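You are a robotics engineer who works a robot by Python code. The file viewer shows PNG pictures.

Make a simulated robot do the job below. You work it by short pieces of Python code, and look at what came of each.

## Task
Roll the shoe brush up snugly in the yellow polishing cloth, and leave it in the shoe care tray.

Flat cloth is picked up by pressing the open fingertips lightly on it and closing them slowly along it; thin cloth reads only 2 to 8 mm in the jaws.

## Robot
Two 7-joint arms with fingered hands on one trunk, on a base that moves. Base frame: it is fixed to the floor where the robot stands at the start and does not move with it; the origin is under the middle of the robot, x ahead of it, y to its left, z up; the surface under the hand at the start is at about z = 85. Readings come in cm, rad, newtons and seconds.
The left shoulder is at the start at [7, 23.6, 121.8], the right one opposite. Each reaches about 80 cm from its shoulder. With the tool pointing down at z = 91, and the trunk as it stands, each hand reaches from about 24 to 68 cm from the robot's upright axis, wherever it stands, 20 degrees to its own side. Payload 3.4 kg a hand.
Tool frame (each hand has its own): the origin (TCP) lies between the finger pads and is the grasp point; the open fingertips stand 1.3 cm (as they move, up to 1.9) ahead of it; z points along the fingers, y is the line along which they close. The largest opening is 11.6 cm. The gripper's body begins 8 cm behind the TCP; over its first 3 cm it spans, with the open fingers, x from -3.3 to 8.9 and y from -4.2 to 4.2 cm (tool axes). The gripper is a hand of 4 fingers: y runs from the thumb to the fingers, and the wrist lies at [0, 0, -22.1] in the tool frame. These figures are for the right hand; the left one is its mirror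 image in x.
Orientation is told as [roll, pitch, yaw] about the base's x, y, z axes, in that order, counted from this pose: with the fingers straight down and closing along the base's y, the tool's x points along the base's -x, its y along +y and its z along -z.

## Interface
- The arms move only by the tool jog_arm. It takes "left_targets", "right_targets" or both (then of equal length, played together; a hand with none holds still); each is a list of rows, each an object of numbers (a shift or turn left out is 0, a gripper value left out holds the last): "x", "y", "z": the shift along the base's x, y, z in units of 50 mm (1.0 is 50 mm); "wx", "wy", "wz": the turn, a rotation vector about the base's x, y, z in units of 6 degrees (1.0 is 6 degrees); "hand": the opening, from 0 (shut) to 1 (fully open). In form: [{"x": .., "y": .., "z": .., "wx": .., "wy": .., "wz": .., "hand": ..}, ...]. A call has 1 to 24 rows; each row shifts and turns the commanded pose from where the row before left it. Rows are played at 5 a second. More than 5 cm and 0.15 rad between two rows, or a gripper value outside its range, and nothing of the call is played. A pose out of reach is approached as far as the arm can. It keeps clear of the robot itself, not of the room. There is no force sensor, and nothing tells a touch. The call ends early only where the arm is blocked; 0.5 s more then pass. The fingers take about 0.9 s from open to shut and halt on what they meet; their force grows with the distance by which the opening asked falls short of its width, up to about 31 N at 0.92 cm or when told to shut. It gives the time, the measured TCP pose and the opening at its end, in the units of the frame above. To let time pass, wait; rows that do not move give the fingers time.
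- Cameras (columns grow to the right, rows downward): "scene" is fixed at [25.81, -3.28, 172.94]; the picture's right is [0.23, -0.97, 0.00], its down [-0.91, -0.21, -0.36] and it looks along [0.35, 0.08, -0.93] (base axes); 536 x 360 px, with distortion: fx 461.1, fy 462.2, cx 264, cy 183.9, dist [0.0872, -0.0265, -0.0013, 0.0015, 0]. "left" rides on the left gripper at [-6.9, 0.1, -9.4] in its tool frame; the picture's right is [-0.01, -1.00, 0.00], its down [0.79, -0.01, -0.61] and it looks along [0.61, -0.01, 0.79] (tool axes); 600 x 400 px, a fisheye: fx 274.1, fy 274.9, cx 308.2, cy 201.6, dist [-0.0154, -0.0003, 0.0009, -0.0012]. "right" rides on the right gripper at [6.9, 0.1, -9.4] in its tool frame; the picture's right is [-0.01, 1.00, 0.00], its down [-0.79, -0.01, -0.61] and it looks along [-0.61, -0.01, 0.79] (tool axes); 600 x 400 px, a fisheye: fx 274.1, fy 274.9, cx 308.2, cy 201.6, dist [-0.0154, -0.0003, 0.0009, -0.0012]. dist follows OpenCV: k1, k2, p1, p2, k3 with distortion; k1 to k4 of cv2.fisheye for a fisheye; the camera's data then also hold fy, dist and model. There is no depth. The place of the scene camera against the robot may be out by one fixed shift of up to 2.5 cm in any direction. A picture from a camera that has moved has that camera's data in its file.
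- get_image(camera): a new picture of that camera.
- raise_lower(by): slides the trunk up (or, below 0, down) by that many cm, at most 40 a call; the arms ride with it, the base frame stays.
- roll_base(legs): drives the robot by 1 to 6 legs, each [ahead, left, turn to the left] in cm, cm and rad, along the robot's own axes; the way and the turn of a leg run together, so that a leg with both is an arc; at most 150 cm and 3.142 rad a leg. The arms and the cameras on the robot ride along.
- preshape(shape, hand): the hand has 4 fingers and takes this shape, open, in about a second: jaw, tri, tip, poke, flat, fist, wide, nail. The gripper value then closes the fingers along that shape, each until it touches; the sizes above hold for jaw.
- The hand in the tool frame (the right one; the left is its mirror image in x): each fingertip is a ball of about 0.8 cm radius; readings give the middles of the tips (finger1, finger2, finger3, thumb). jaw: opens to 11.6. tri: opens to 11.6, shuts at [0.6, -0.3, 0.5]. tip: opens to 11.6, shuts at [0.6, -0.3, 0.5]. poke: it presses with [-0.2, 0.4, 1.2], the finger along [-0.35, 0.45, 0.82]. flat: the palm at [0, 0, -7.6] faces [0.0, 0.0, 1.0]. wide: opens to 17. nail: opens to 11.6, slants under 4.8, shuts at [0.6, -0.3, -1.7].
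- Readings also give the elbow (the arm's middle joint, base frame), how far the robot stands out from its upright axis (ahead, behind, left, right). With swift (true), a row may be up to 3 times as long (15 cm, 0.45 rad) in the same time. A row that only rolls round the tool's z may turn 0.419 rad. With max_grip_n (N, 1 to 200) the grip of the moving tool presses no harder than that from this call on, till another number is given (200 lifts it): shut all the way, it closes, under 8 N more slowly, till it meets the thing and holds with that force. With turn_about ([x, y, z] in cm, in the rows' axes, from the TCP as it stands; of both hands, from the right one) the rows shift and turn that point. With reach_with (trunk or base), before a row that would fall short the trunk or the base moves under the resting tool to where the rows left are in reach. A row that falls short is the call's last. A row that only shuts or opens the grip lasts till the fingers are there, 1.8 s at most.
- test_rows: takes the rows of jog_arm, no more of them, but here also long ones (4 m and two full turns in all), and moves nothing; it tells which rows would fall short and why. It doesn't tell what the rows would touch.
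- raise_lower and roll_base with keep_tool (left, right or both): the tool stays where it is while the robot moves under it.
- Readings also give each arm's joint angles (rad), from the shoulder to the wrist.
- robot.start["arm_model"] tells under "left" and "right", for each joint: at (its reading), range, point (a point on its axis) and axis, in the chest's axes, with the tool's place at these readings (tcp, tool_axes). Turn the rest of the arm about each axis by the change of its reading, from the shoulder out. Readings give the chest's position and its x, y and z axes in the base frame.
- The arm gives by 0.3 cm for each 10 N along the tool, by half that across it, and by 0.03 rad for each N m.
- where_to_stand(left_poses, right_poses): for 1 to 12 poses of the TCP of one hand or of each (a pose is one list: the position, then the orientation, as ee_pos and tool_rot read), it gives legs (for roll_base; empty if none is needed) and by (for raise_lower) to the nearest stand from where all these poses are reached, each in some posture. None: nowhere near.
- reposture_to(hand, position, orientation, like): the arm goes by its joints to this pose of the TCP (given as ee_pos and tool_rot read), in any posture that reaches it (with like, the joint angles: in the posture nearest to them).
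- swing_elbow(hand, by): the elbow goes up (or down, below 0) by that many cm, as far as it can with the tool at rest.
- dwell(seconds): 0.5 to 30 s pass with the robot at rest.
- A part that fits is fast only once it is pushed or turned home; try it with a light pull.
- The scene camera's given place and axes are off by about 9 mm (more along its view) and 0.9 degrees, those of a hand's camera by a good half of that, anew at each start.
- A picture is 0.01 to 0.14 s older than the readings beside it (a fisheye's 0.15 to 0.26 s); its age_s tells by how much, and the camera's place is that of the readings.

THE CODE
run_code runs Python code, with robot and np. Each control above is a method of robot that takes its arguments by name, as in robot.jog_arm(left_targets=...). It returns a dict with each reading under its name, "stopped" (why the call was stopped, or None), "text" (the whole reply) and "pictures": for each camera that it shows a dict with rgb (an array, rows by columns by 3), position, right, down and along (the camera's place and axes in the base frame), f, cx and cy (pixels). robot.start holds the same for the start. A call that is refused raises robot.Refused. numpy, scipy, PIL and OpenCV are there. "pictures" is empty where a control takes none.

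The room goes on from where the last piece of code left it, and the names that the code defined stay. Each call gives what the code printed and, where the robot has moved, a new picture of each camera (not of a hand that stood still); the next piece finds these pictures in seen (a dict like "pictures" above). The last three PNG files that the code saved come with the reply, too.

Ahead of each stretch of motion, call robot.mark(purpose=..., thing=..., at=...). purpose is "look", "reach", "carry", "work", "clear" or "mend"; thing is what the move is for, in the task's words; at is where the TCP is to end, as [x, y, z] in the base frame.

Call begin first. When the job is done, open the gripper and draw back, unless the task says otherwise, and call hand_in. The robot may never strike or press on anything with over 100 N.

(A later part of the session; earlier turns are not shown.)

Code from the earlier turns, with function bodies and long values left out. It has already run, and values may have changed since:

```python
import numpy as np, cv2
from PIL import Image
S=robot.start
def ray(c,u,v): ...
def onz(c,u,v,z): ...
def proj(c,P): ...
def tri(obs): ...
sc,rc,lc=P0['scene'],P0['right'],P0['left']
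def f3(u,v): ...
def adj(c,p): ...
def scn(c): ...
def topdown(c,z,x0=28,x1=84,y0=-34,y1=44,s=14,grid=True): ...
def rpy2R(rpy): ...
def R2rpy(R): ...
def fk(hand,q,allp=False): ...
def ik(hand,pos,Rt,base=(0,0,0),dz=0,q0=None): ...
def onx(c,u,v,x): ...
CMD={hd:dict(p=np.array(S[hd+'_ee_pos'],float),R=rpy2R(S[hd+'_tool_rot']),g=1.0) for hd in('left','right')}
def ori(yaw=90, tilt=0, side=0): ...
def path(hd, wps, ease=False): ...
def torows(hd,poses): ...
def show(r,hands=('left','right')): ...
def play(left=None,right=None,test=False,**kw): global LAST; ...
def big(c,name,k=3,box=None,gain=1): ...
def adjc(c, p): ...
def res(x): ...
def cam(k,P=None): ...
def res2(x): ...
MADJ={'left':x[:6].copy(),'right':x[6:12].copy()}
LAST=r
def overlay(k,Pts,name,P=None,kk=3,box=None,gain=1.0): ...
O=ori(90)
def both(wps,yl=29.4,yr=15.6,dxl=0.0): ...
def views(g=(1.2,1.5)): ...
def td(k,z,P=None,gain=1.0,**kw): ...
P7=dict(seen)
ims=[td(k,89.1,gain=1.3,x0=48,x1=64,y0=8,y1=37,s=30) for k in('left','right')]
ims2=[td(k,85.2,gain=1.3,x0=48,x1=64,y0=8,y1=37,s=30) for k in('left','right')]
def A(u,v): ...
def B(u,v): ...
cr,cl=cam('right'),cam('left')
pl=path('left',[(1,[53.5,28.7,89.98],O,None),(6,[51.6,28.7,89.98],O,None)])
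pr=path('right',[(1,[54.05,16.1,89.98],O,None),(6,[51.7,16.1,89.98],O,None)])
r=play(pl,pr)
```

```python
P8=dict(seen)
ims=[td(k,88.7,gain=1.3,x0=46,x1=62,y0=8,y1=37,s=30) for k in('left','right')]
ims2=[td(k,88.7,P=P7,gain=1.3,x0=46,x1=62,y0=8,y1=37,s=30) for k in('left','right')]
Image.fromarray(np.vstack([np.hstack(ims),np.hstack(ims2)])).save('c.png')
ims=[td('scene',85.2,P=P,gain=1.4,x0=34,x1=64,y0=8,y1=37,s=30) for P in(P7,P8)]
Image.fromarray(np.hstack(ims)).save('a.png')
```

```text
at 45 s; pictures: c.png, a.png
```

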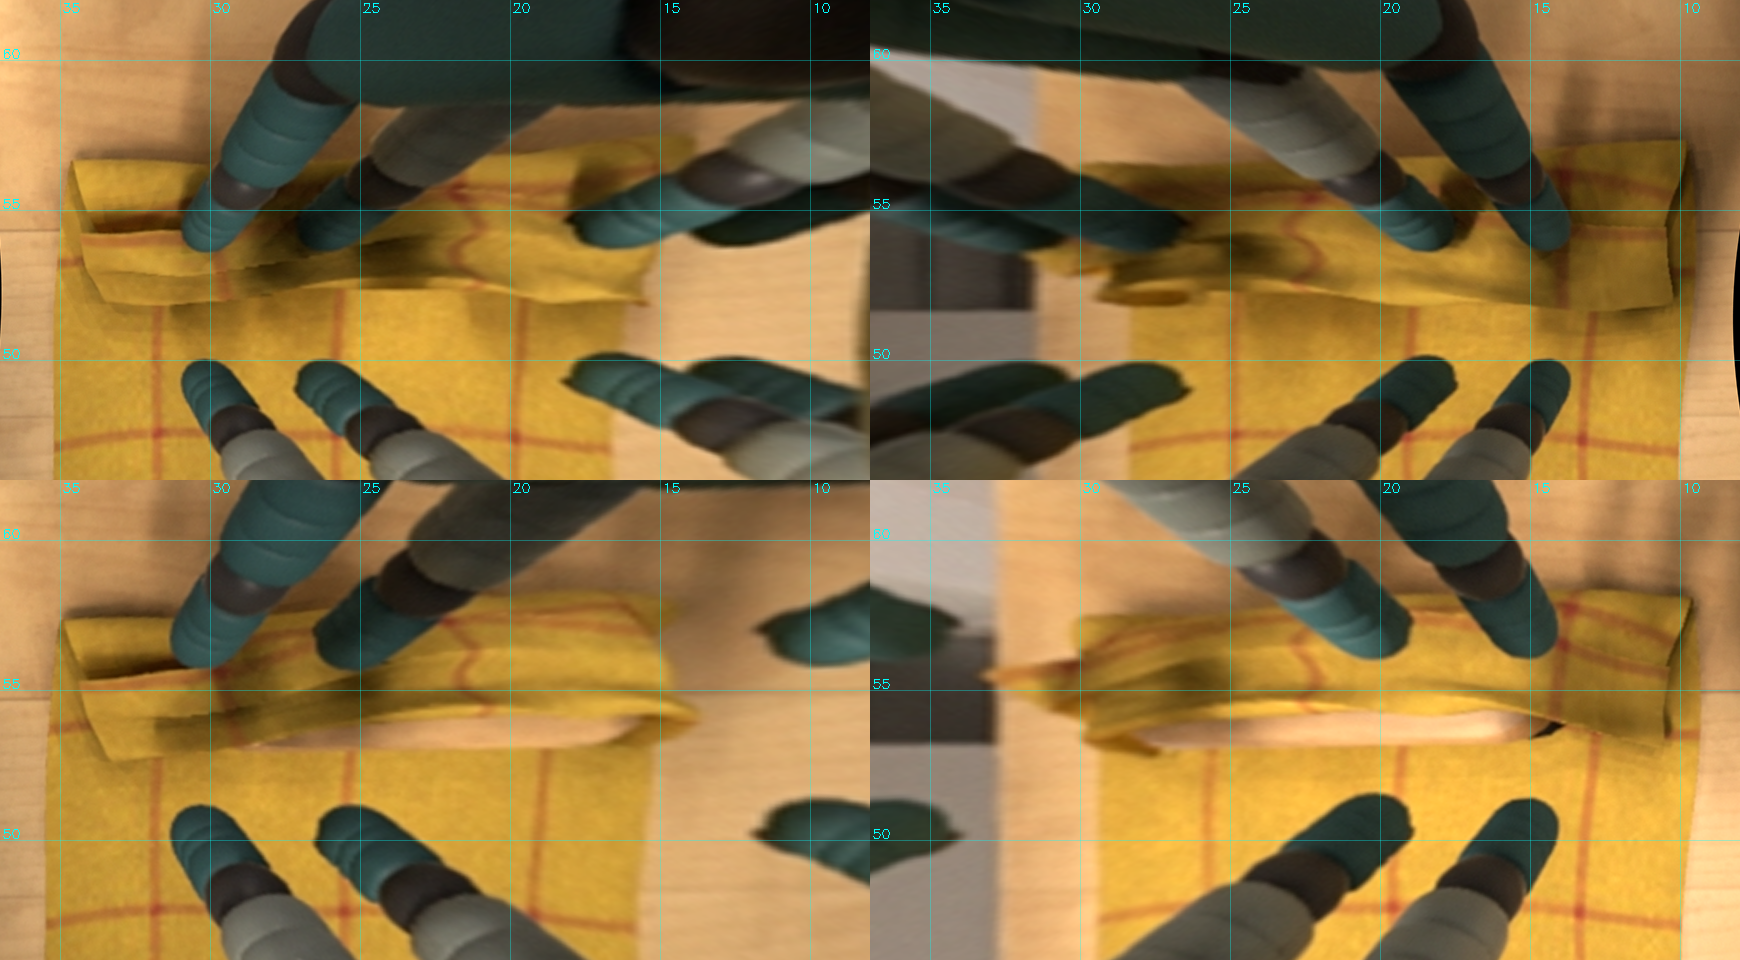

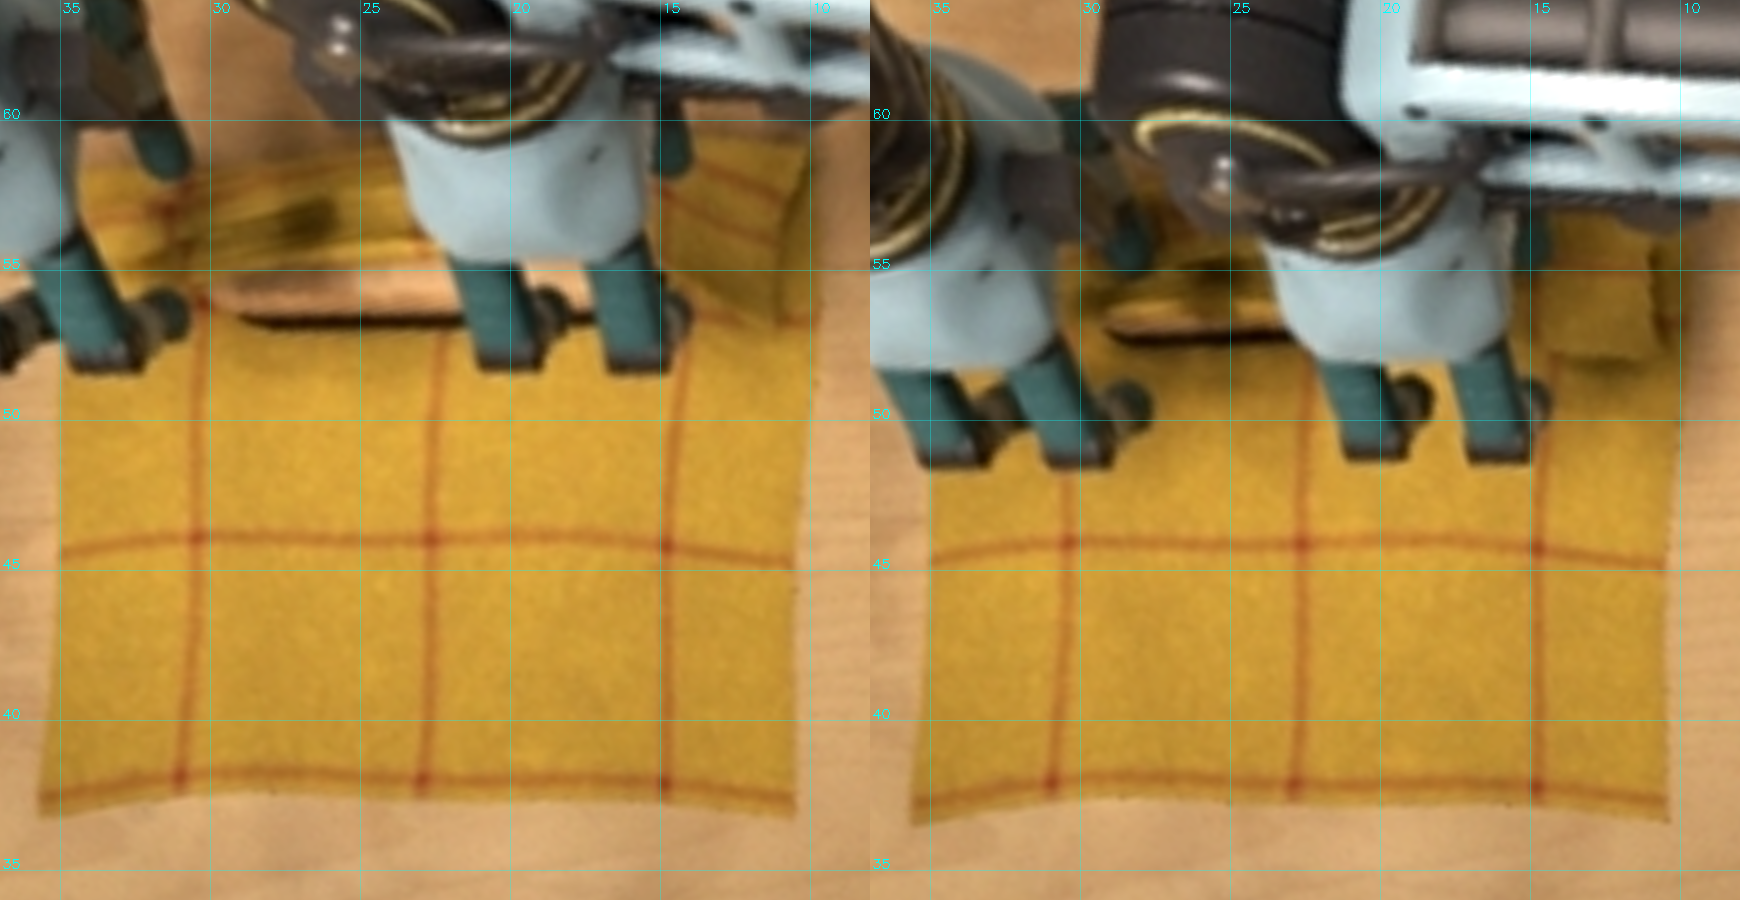

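```python
pl=path('left',[(1,[51.5,28.7,90.16],O,None),(5,[50.0,28.7,90.12],O,None),(8,[49.2,28.7,89.75],O,None),(11,[48.3,28.7,88.9],O,None)])
pr=path('right',[(1,[51.55,16.1,90.0],O,None),(5,[50.0,16.1,90.0],O,None),(8,[49.1,16.1,89.65],O,None),(11,[48.2,16.1,88.8],O,None)])
r=play(pl,pr);show(r)
_=views()
```

```text
t 49.1 stopped None
left pos [48.37, 28.62, 88.73] err [ 0.07 -0.08 -0.17] rot [-0.002, 0.002, 1.572] gap 3.34 
   tips [[-1.9, 2.44, 0.46], [1.88, 2.47, 0.54], [1.94, -2.54, 0.53], [-1.85, -2.44, 0.64]] q [1.244, 0.667, -1.559, 1.932, -1.883, 1.482, 1.161]
right pos [48.31, 16.17, 88.62] err [ 0.11  0.07 -0.18] rot [-0.004, 0.0, 1.569] gap 3.24 
   tips [[1.88, 2.53, 0.49], [-1.9, 2.36, 0.45], [-1.92, -2.33, 0.45], [1.84, -2.45, 0.42]] q [1.361, 0.401, -1.696, 1.829, -1.819, 1.422, 1.58]
at 49 s; pictures: scene, right, left, a.png, b.png
```

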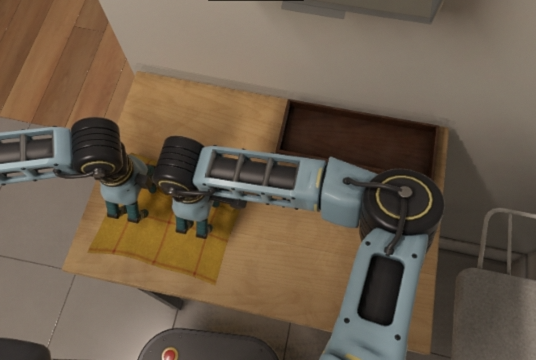

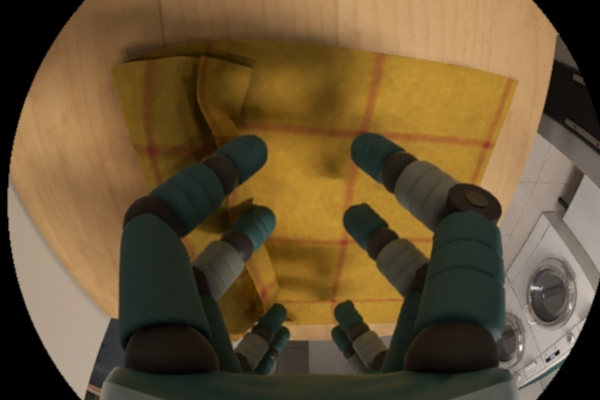

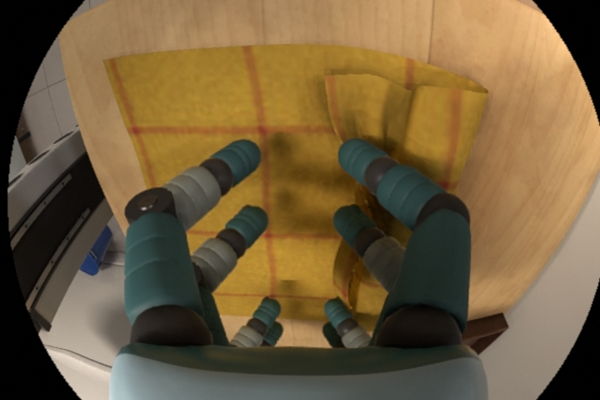

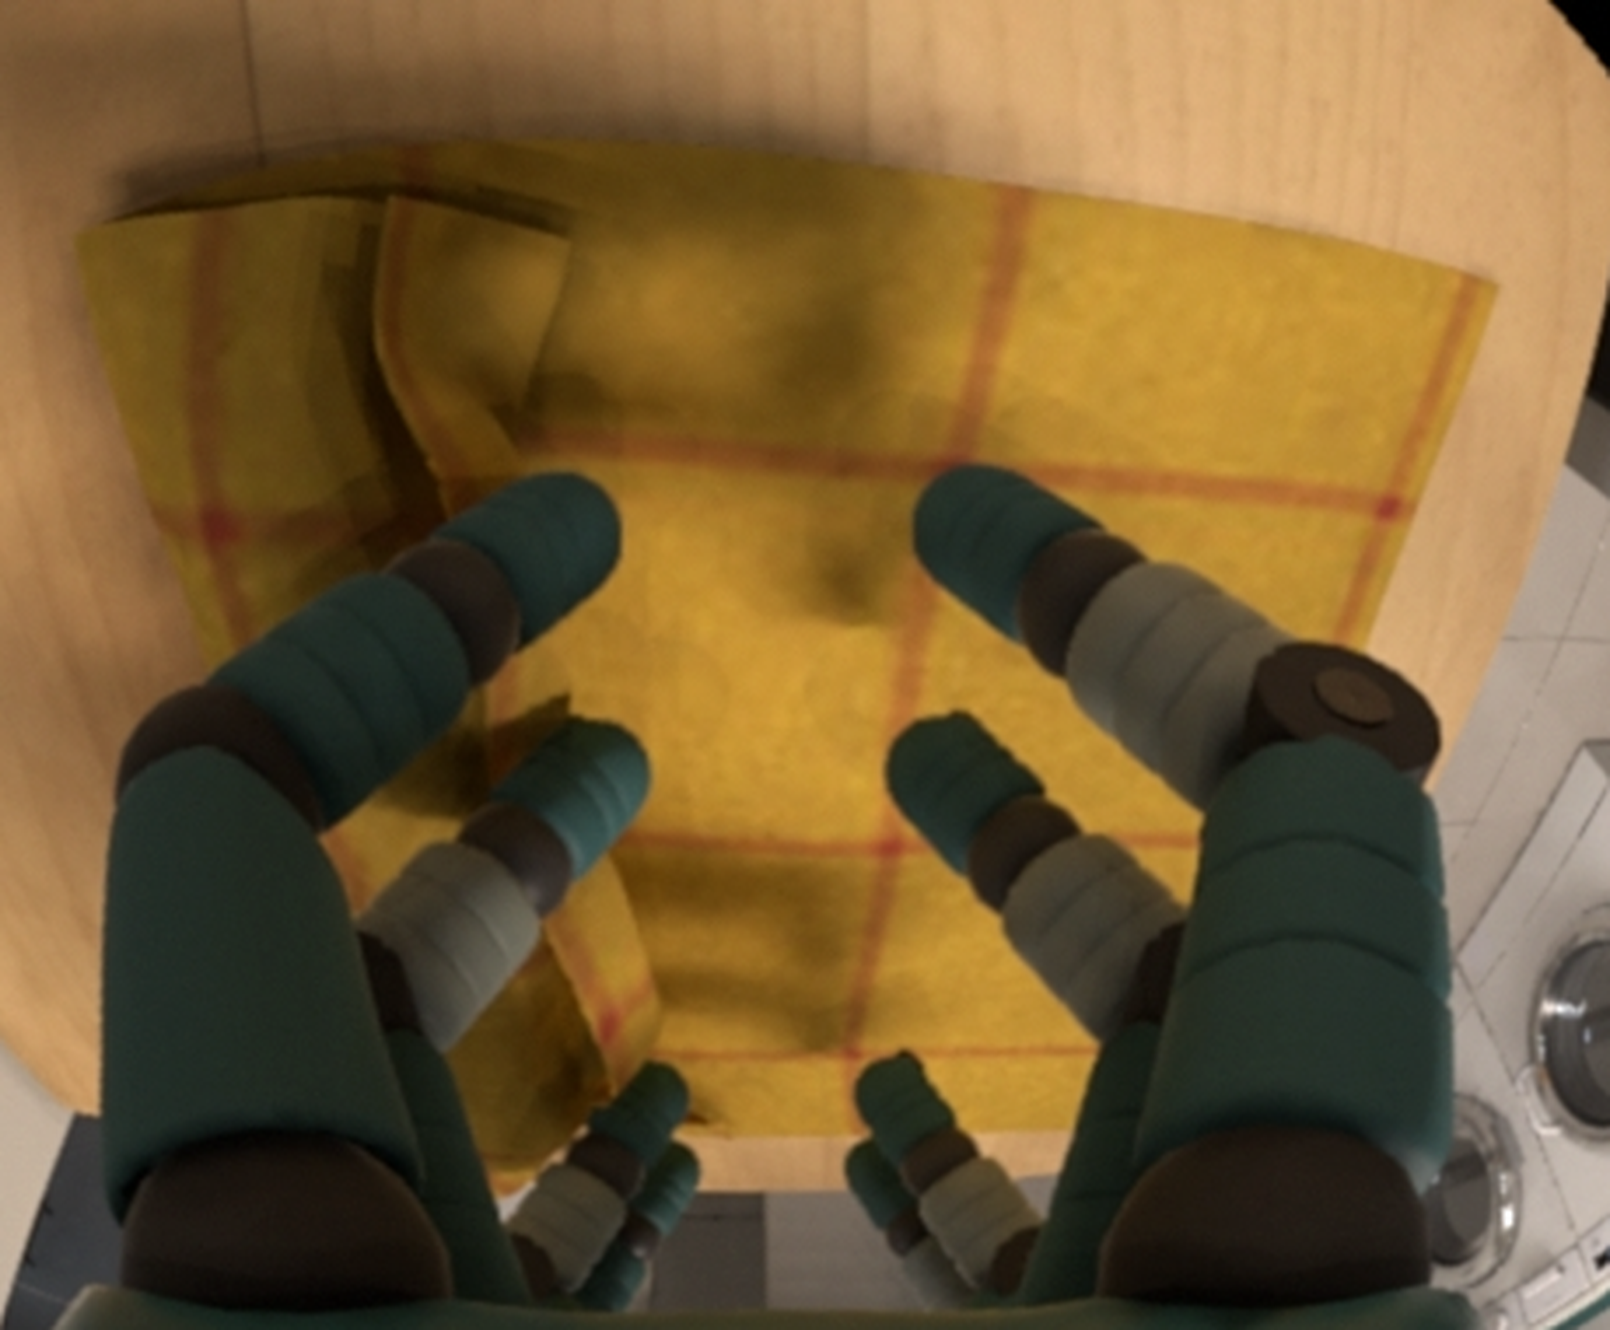

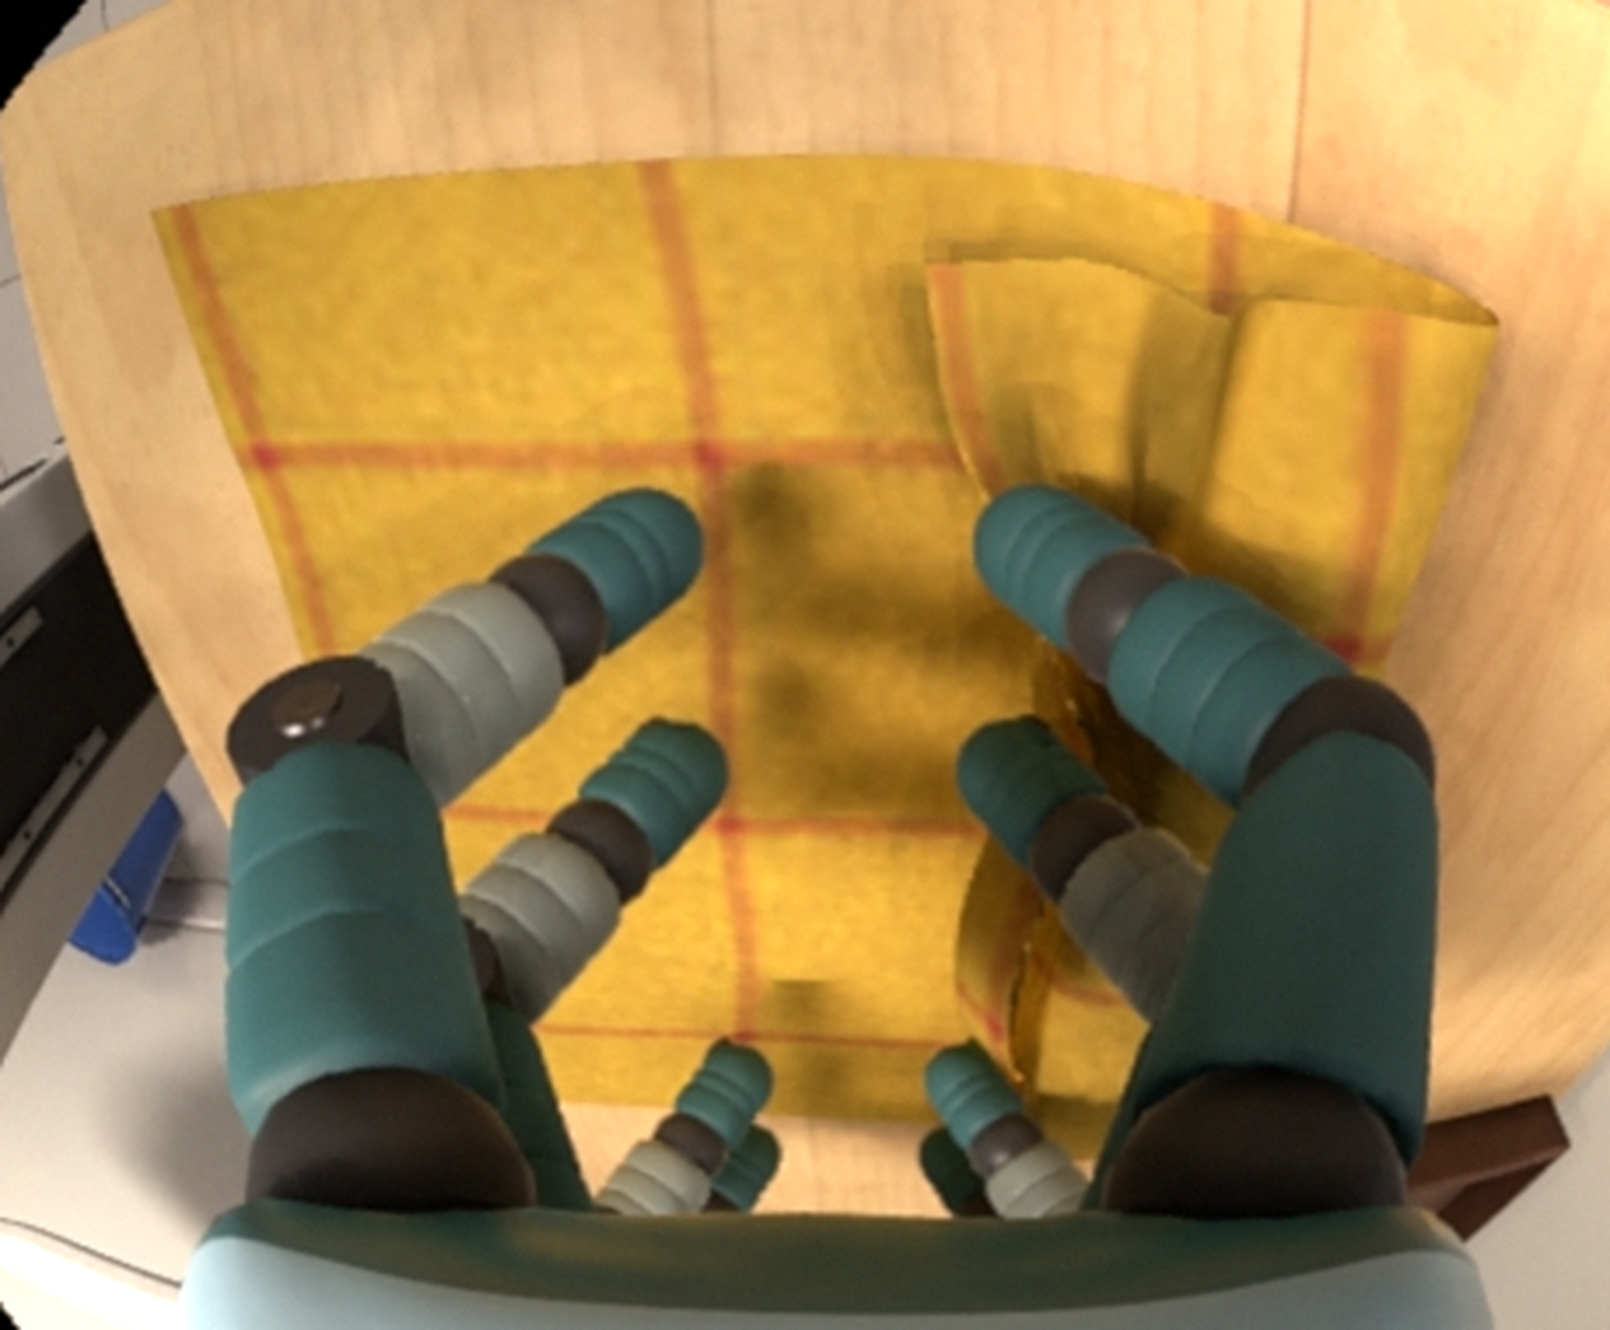

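```python
pl=path('left',[(4,[46.6,28.7,87.7],O,None),(8,[44.5,29.3,90.0],O,None)])
pr=path('right',[(4,[46.5,16.1,87.6],O,None),(8,[44.5,15.8,90.0],O,None)])
r=play(pl,pr);show(r)
a=robot.get_image(camera='right')['pictures']['right'];b=robot.get_image(camera='left')['pictures']['left']
big(a,'a.png',4,(30,0,400,380),1.3);big(b,'b.png',4,(220,0,590,380),1.4)
big(robot.get_image(camera='scene')['pictures']['scene'],'c.png',6,(70,130,290,300),1.4)
```

```text
t 51.2 stopped None
left pos [44.7, 29.22, 89.83] err [ 0.2  -0.08 -0.17] rot [-0.006, 0.002, 1.572] gap 3.34 
   tips [[-1.9, 2.44, 0.46], [1.88, 2.47, 0.54], [1.94, -2.54, 0.53], [-1.85, -2.44, 0.64]] q [1.236, 0.752, -1.557, 2.105, -1.897, 1.506, 1.244]
right pos [44.51, 15.74, 89.9] err [ 0.01 -0.06 -0.1 ] rot [-0.005, -0.001, 1.567] gap 3.24 
   tips [[1.88, 2.53, 0.49], [-1.9, 2.36, 0.45], [-1.92, -2.33, 0.45], [1.84, -2.45, 0.42]] q [1.365, 0.428, -1.693, 1.976, -1.834, 1.457, 1.696]
at 51 s; pictures: scene, right, left, a.png, b.png, c.png
```

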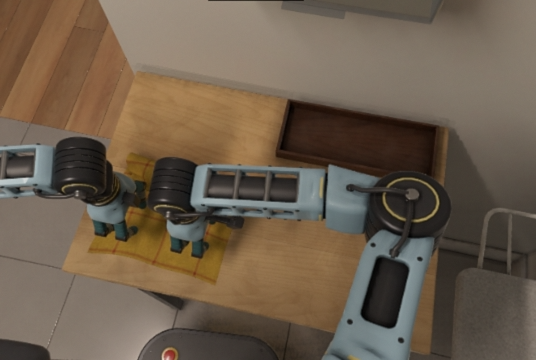

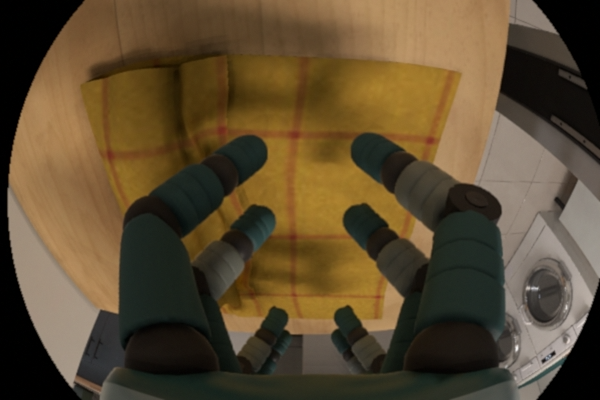

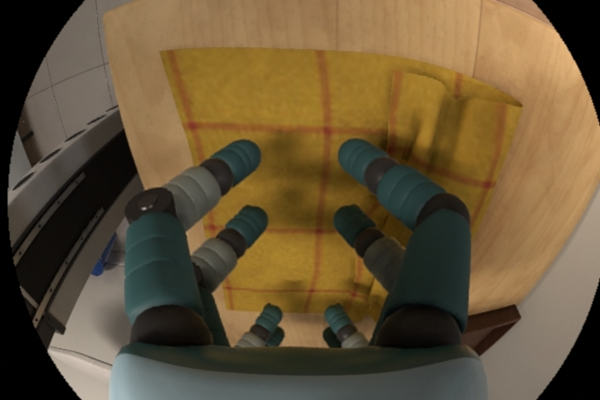

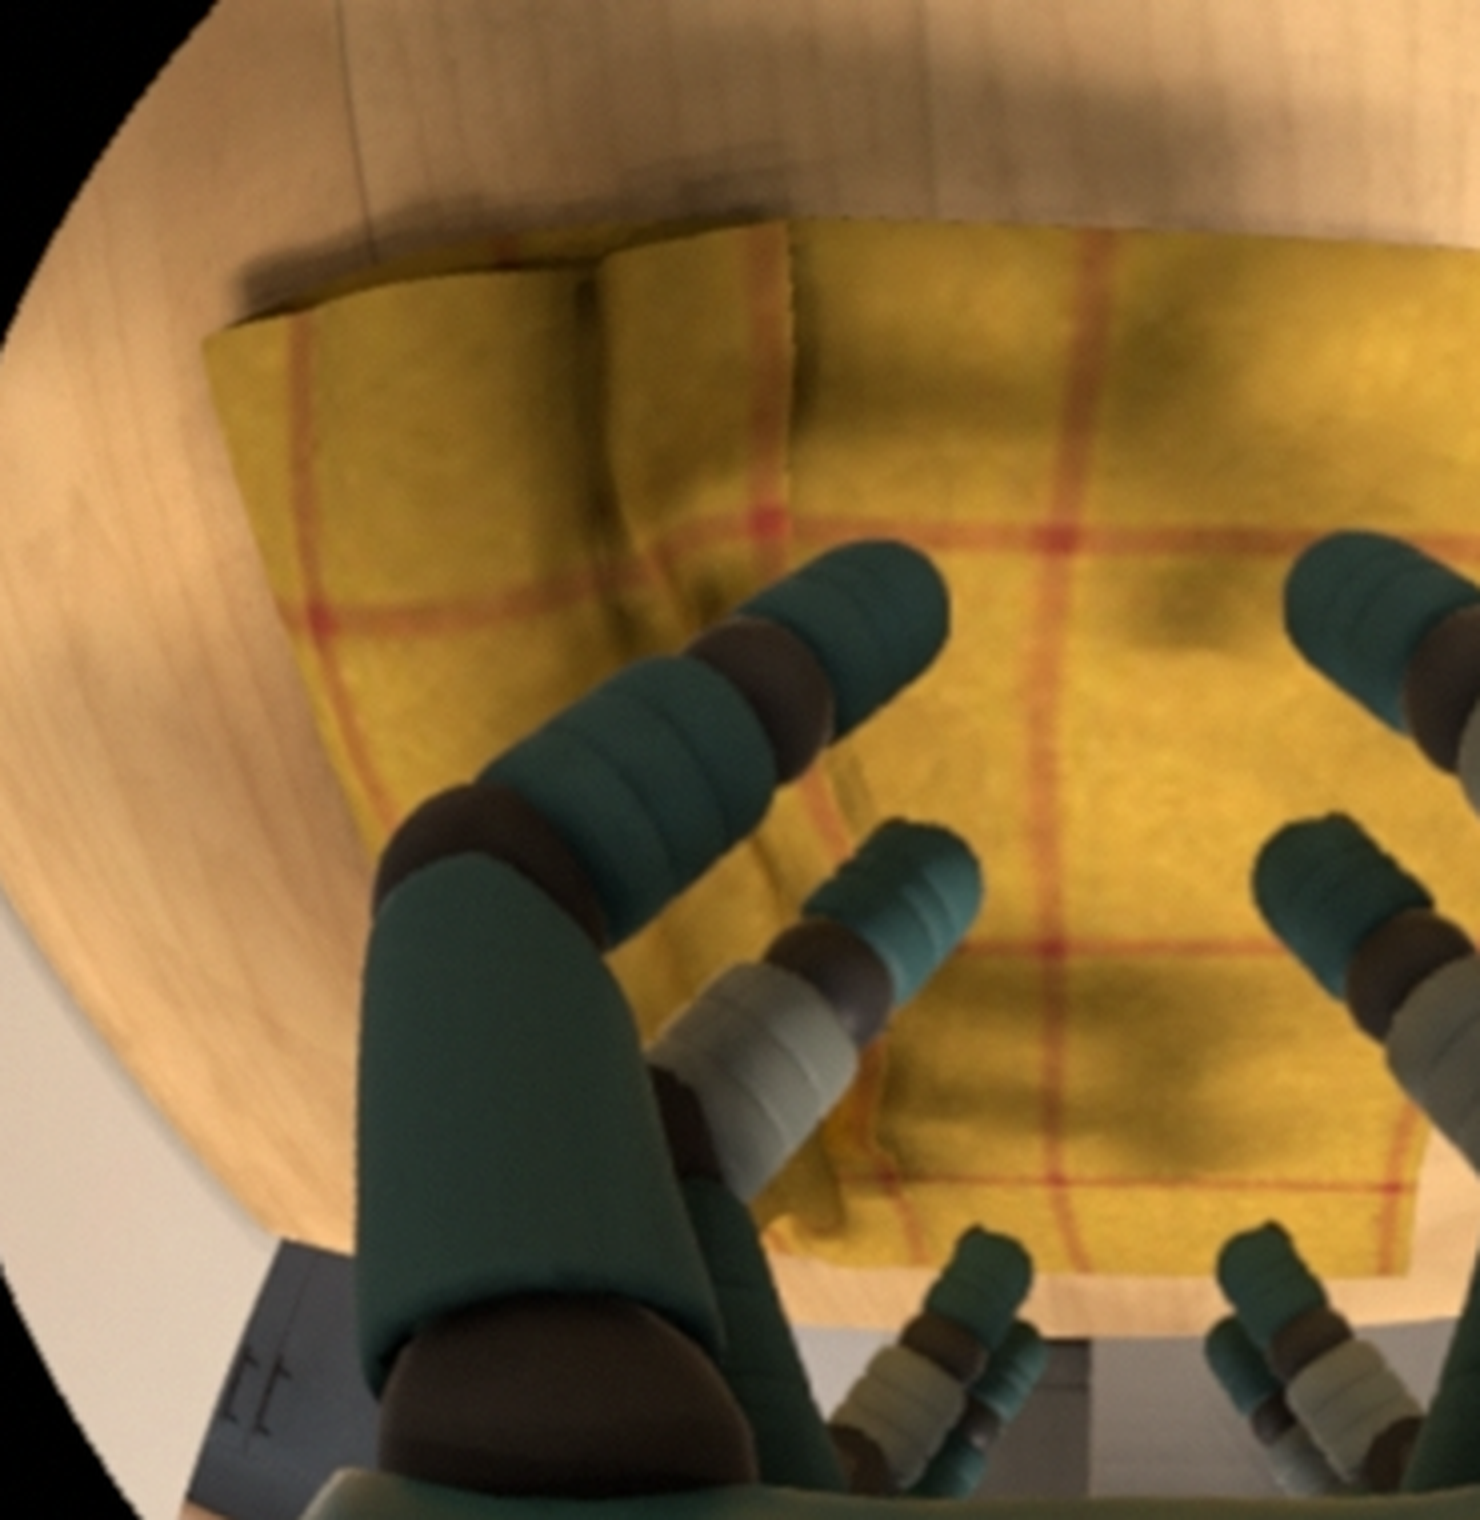

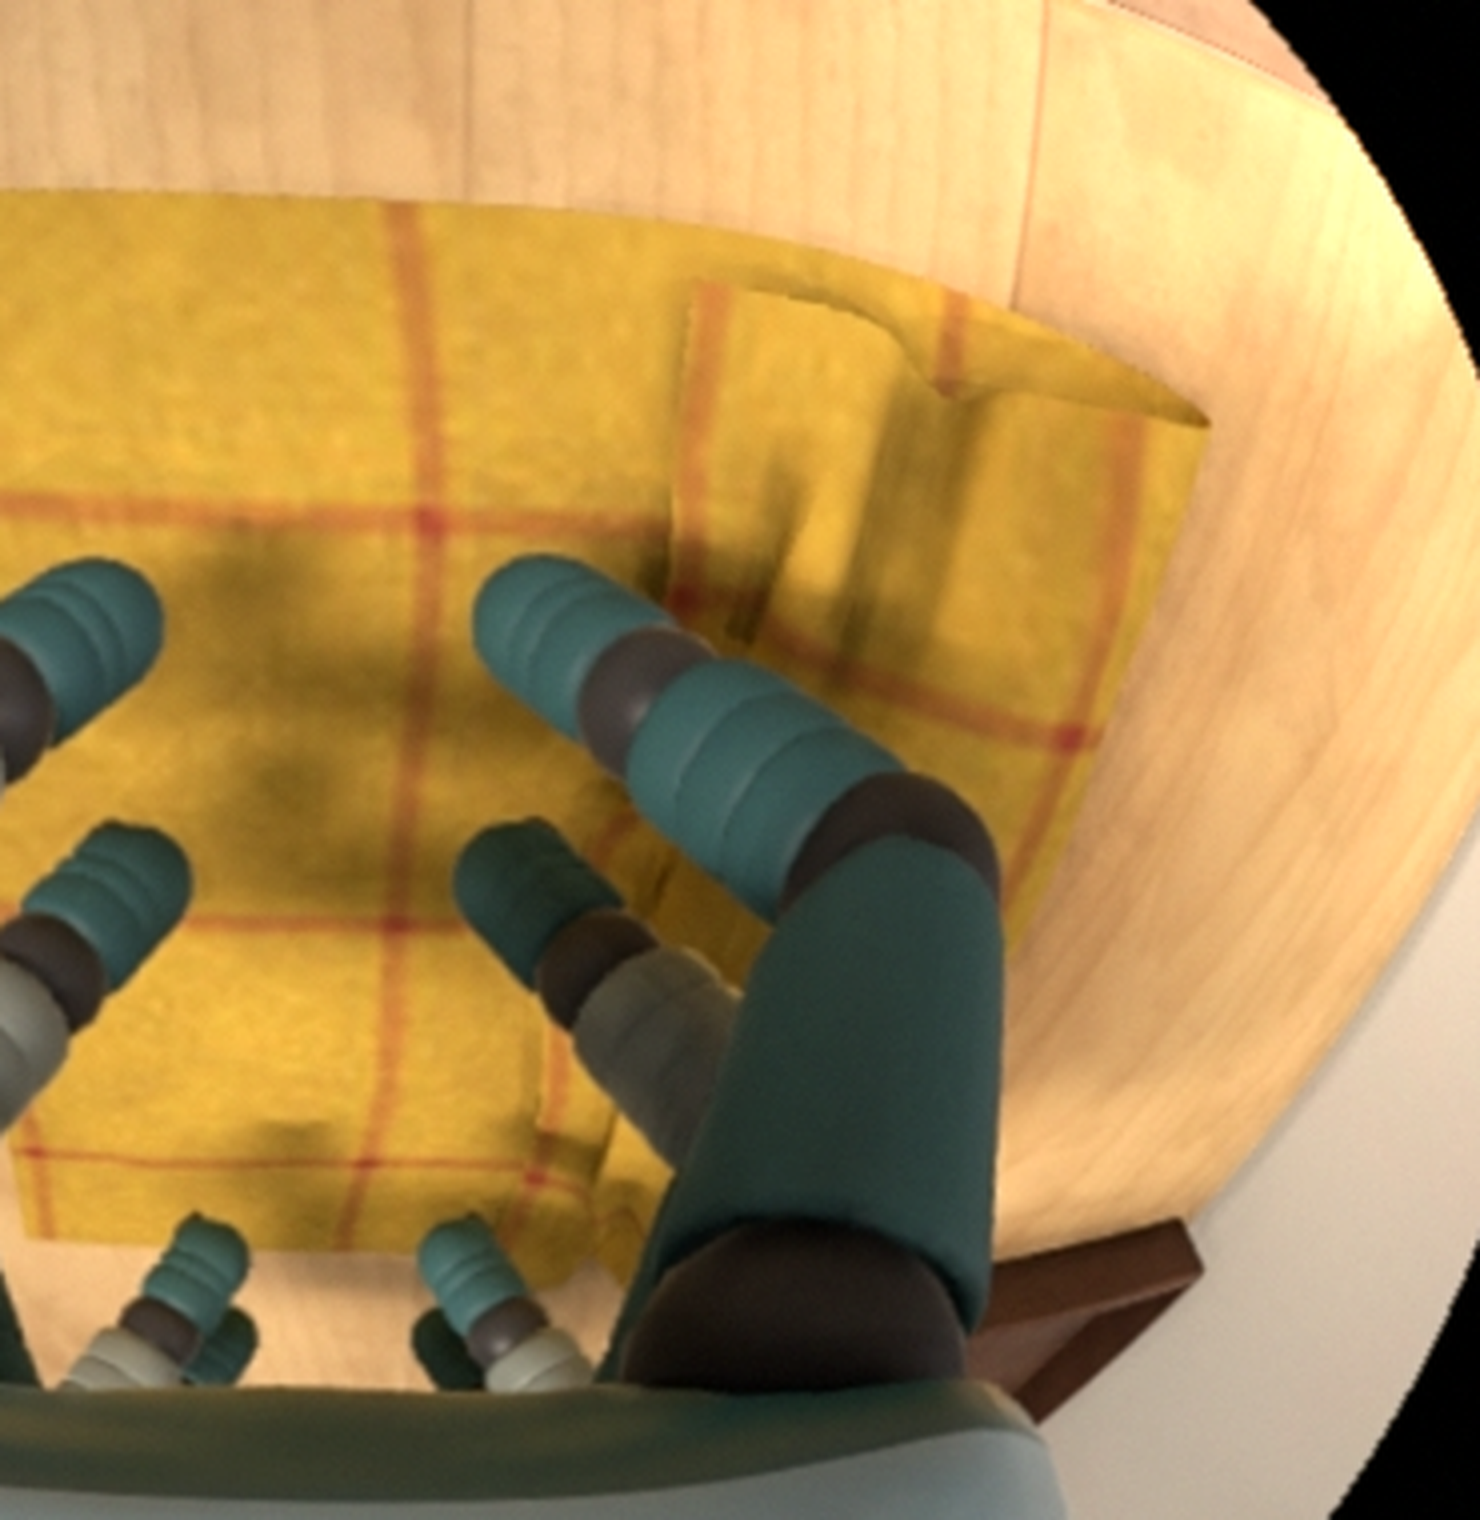

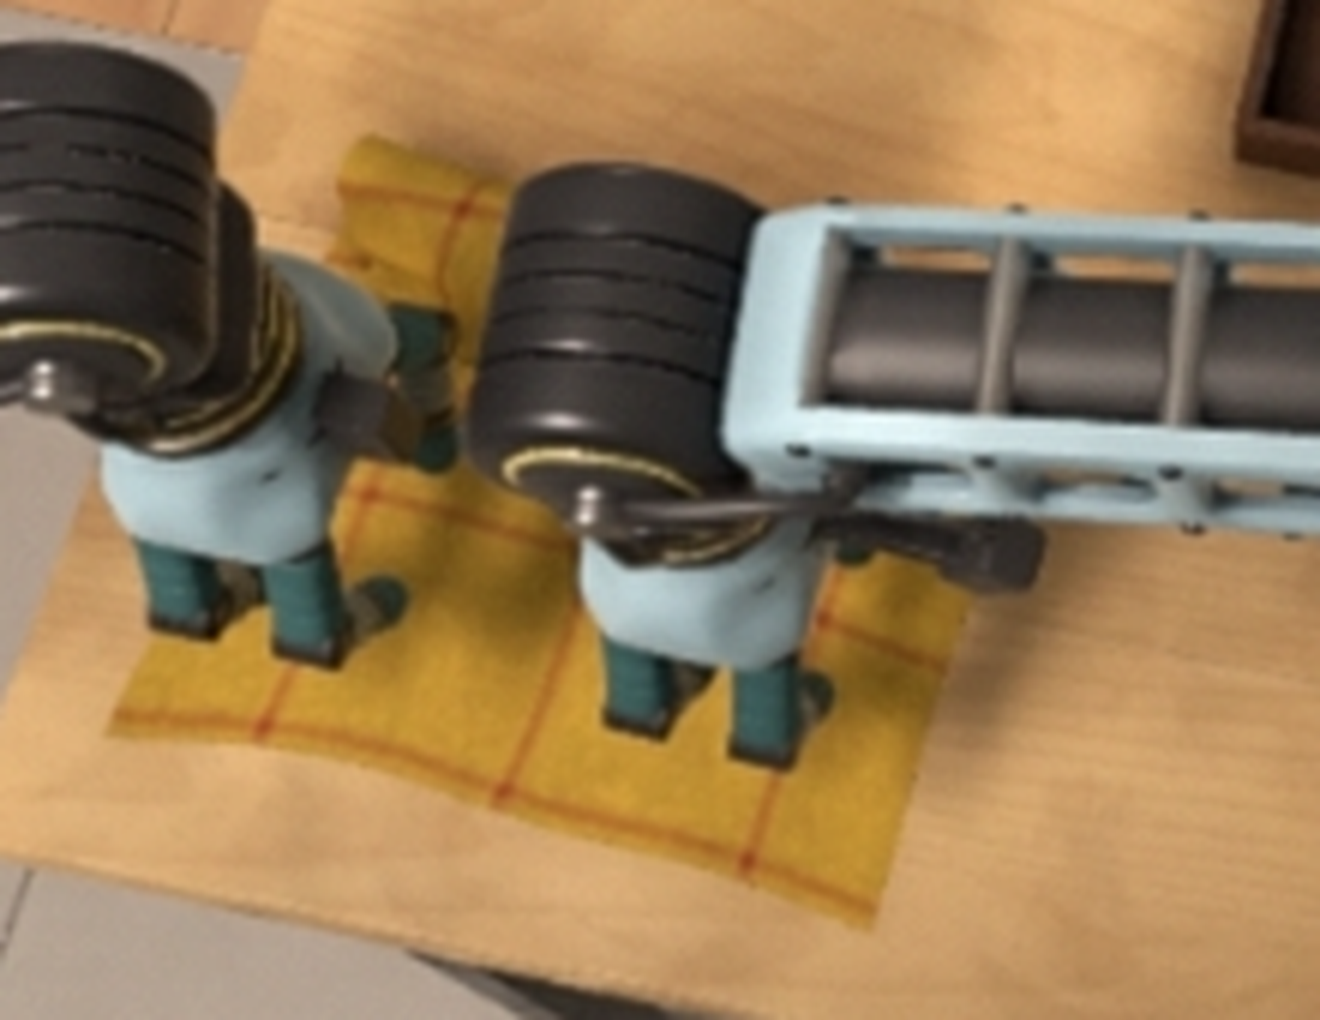

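```python
P9={k:robot.get_image(camera=k)['pictures'][k] for k in('scene','left','right')}
ims=[td(k,85.3,P=P9,gain=1.3,x0=33,x1=62,y0=8,y1=37,s=30) for k in('left','right')]
Image.fromarray(np.hstack(ims)).save('c.png')
ims=[td(k,88.7,P=P9,gain=1.3,x0=44,x1=62,y0=8,y1=37,s=30) for k in('left','right')]
Image.fromarray(np.hstack(ims)).save('b.png')
Image.fromarray(td('scene',85.2,P=P9,gain=1.4,x0=31,x1=64,y0=8,y1=40,s=28)).save('a.png')
print({hd:(CMD[hd]['p'],CMD[hd]['g']) for hd in CMD});show(LAST)
```

```text
{'left': (array([44.5, 29.3, 90. ]), 0.28), 'right': (array([44.5, 15.8, 90. ]), 0.28)}
t 51.2 stopped None
left pos [44.7, 29.22, 89.83] err [ 0.2  -0.08 -0.17] rot [-0.006, 0.002, 1.572] gap 3.34 
   tips [[-1.9, 2.44, 0.46], [1.88, 2.47, 0.54], [1.94, -2.54, 0.53], [-1.85, -2.44, 0.64]] q [1.236, 0.752, -1.557, 2.105, -1.897, 1.506, 1.244]
right pos [44.51, 15.74, 89.9] err [ 0.01 -0.06 -0.1 ] rot [-0.005, -0.001, 1.567] gap 3.24 
   tips [[1.88, 2.53, 0.49], [-1.9, 2.36, 0.45], [-1.92, -2.33, 0.45], [1.84, -2.45, 0.42]] q [1.365, 0.428, -1.693, 1.976, -1.834, 1.457, 1.696]
at 51 s; pictures: c.png, b.png, a.png
```

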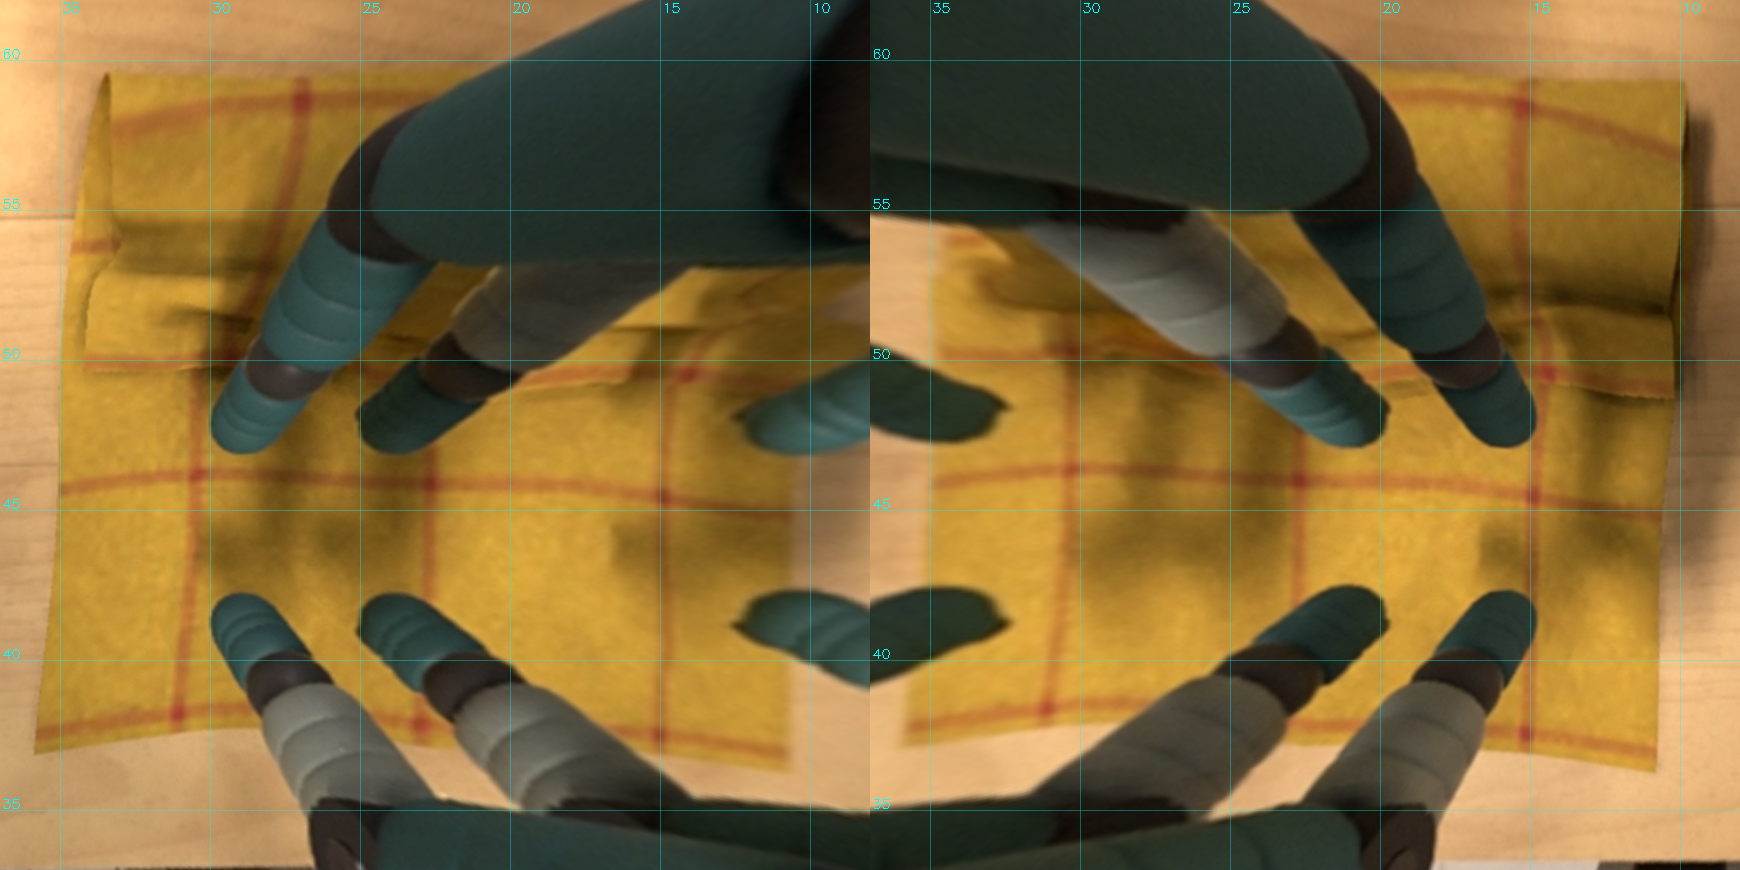

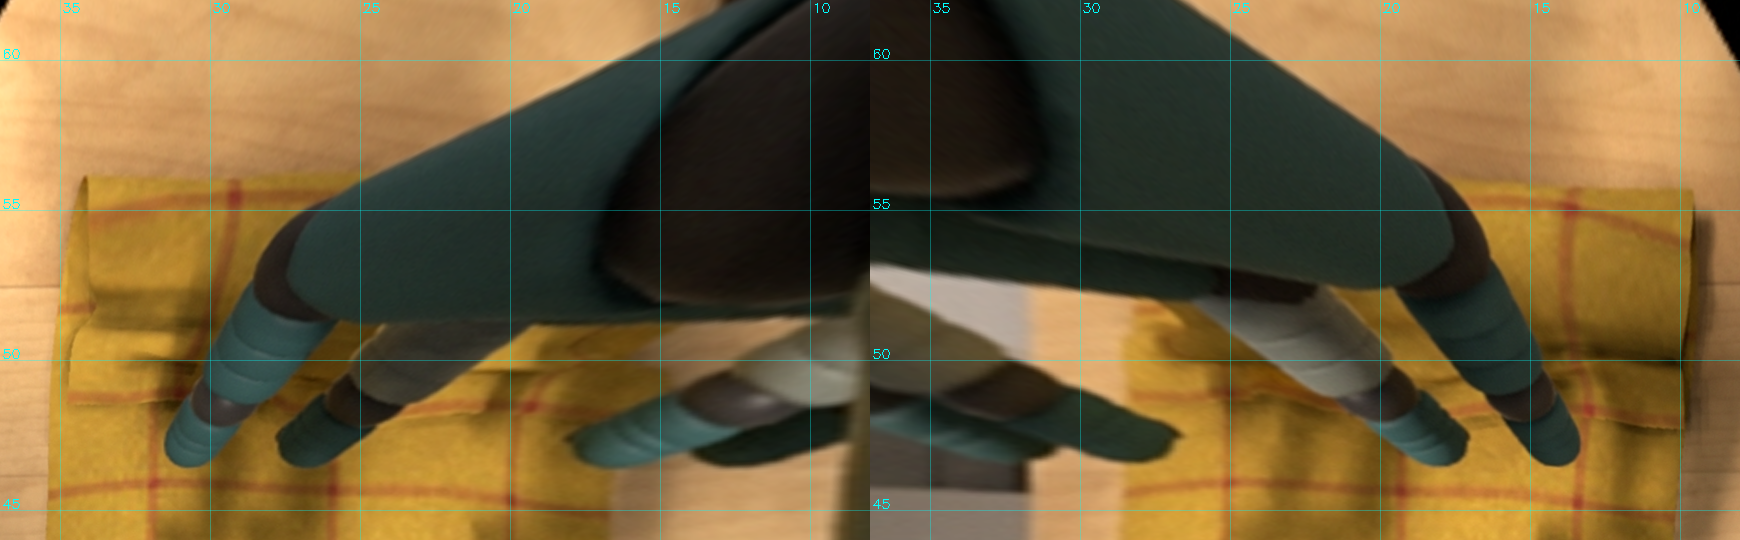

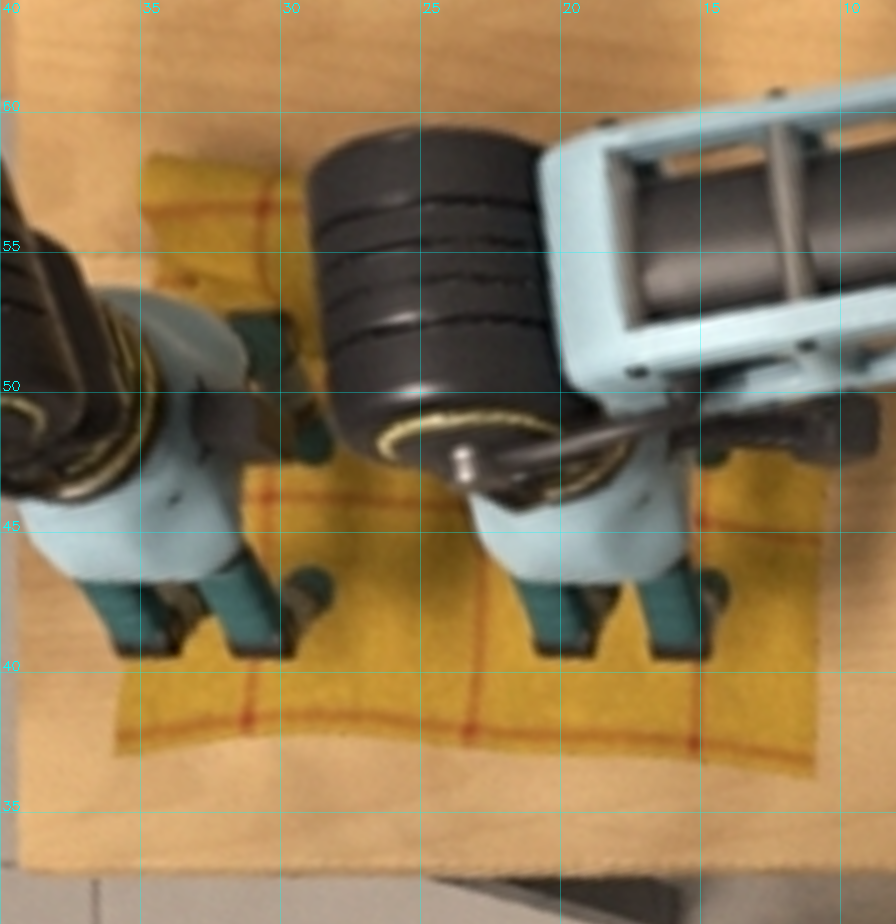

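```python
def toolpt(uv,hd='right',xt=1.9):
    # back-project a right-camera pixel to the plane of the near fingers (tool frame)
    c=adjc(rc,MADJ['right']);o,d=ray(c,*uv)
    Rt=rpy2R(S['right_tool_rot']);o=Rt.T@(o-np.array(S['right_ee_pos']));d=Rt.T@d
    return o+d*(xt-o[0])/d[0]
for g,pp in [(11.6,[(477,478),(458,520),(395,680)]),(7.68,[(592,467),(535,522),(385,695)]),(3.33,[(740,457),(657,522),(462,660)])]:
    print(g,[toolpt(f3(*p)) for p in pp])
def A4(u,v): return ((u+.5)/4-.5+30,(v+.5)/4-.5)
def B4(u,v): return ((u+.5)/4-.5+220,(v+.5)/4-.5)
cr,cl,cs=cam('right',P9),cam('left',P9),cam('scene',P9)
print('r4',tri([(cr,*A4(768,523)),(cl,*B4(537,1178))]))
p=onz(cs,*proj(cs,[56.7,30.7,85.2])[0],85.2)
print('l3',tri([(cl,*B4(1068,738)),(cs,*proj(cs,[56.6,30.7,85.2])[0])]))
for z in(88.3,88.7): print('r3',onz(cr,*A4(320,620),z))
big(P9['right'],'a.png',5,(60,30,300,330),1.4);big(P9['left'],'b.png',5,(320,40,560,340),1.5)
```

```text
11.6 [array([ 1.9 , -6.69,  0.53]), array([ 1.9 , -6.4 , -0.67]), array([ 1.9 , -5.62, -3.88])]
7.68 [array([ 1.9 , -4.74,  0.59]), array([ 1.9 , -5.06, -0.85]), array([ 1.9 , -5.63, -4.11])]
3.33 [array([ 1.9 , -2.53,  0.63]), array([ 1.9 , -3.28, -1.  ]), array([ 1.9 , -4.86, -3.55])]
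r4 (array([49.51, 14.36, 85.49]), [0.01, 0.01])
l3 (array([55.24, 29.32, 88.87]), [0.03, 0.03])
r3 [55.43 13.84 88.3 ]
r3 [55.03 13.66 88.7 ]
at 51 s; pictures: a.png, b.png
```

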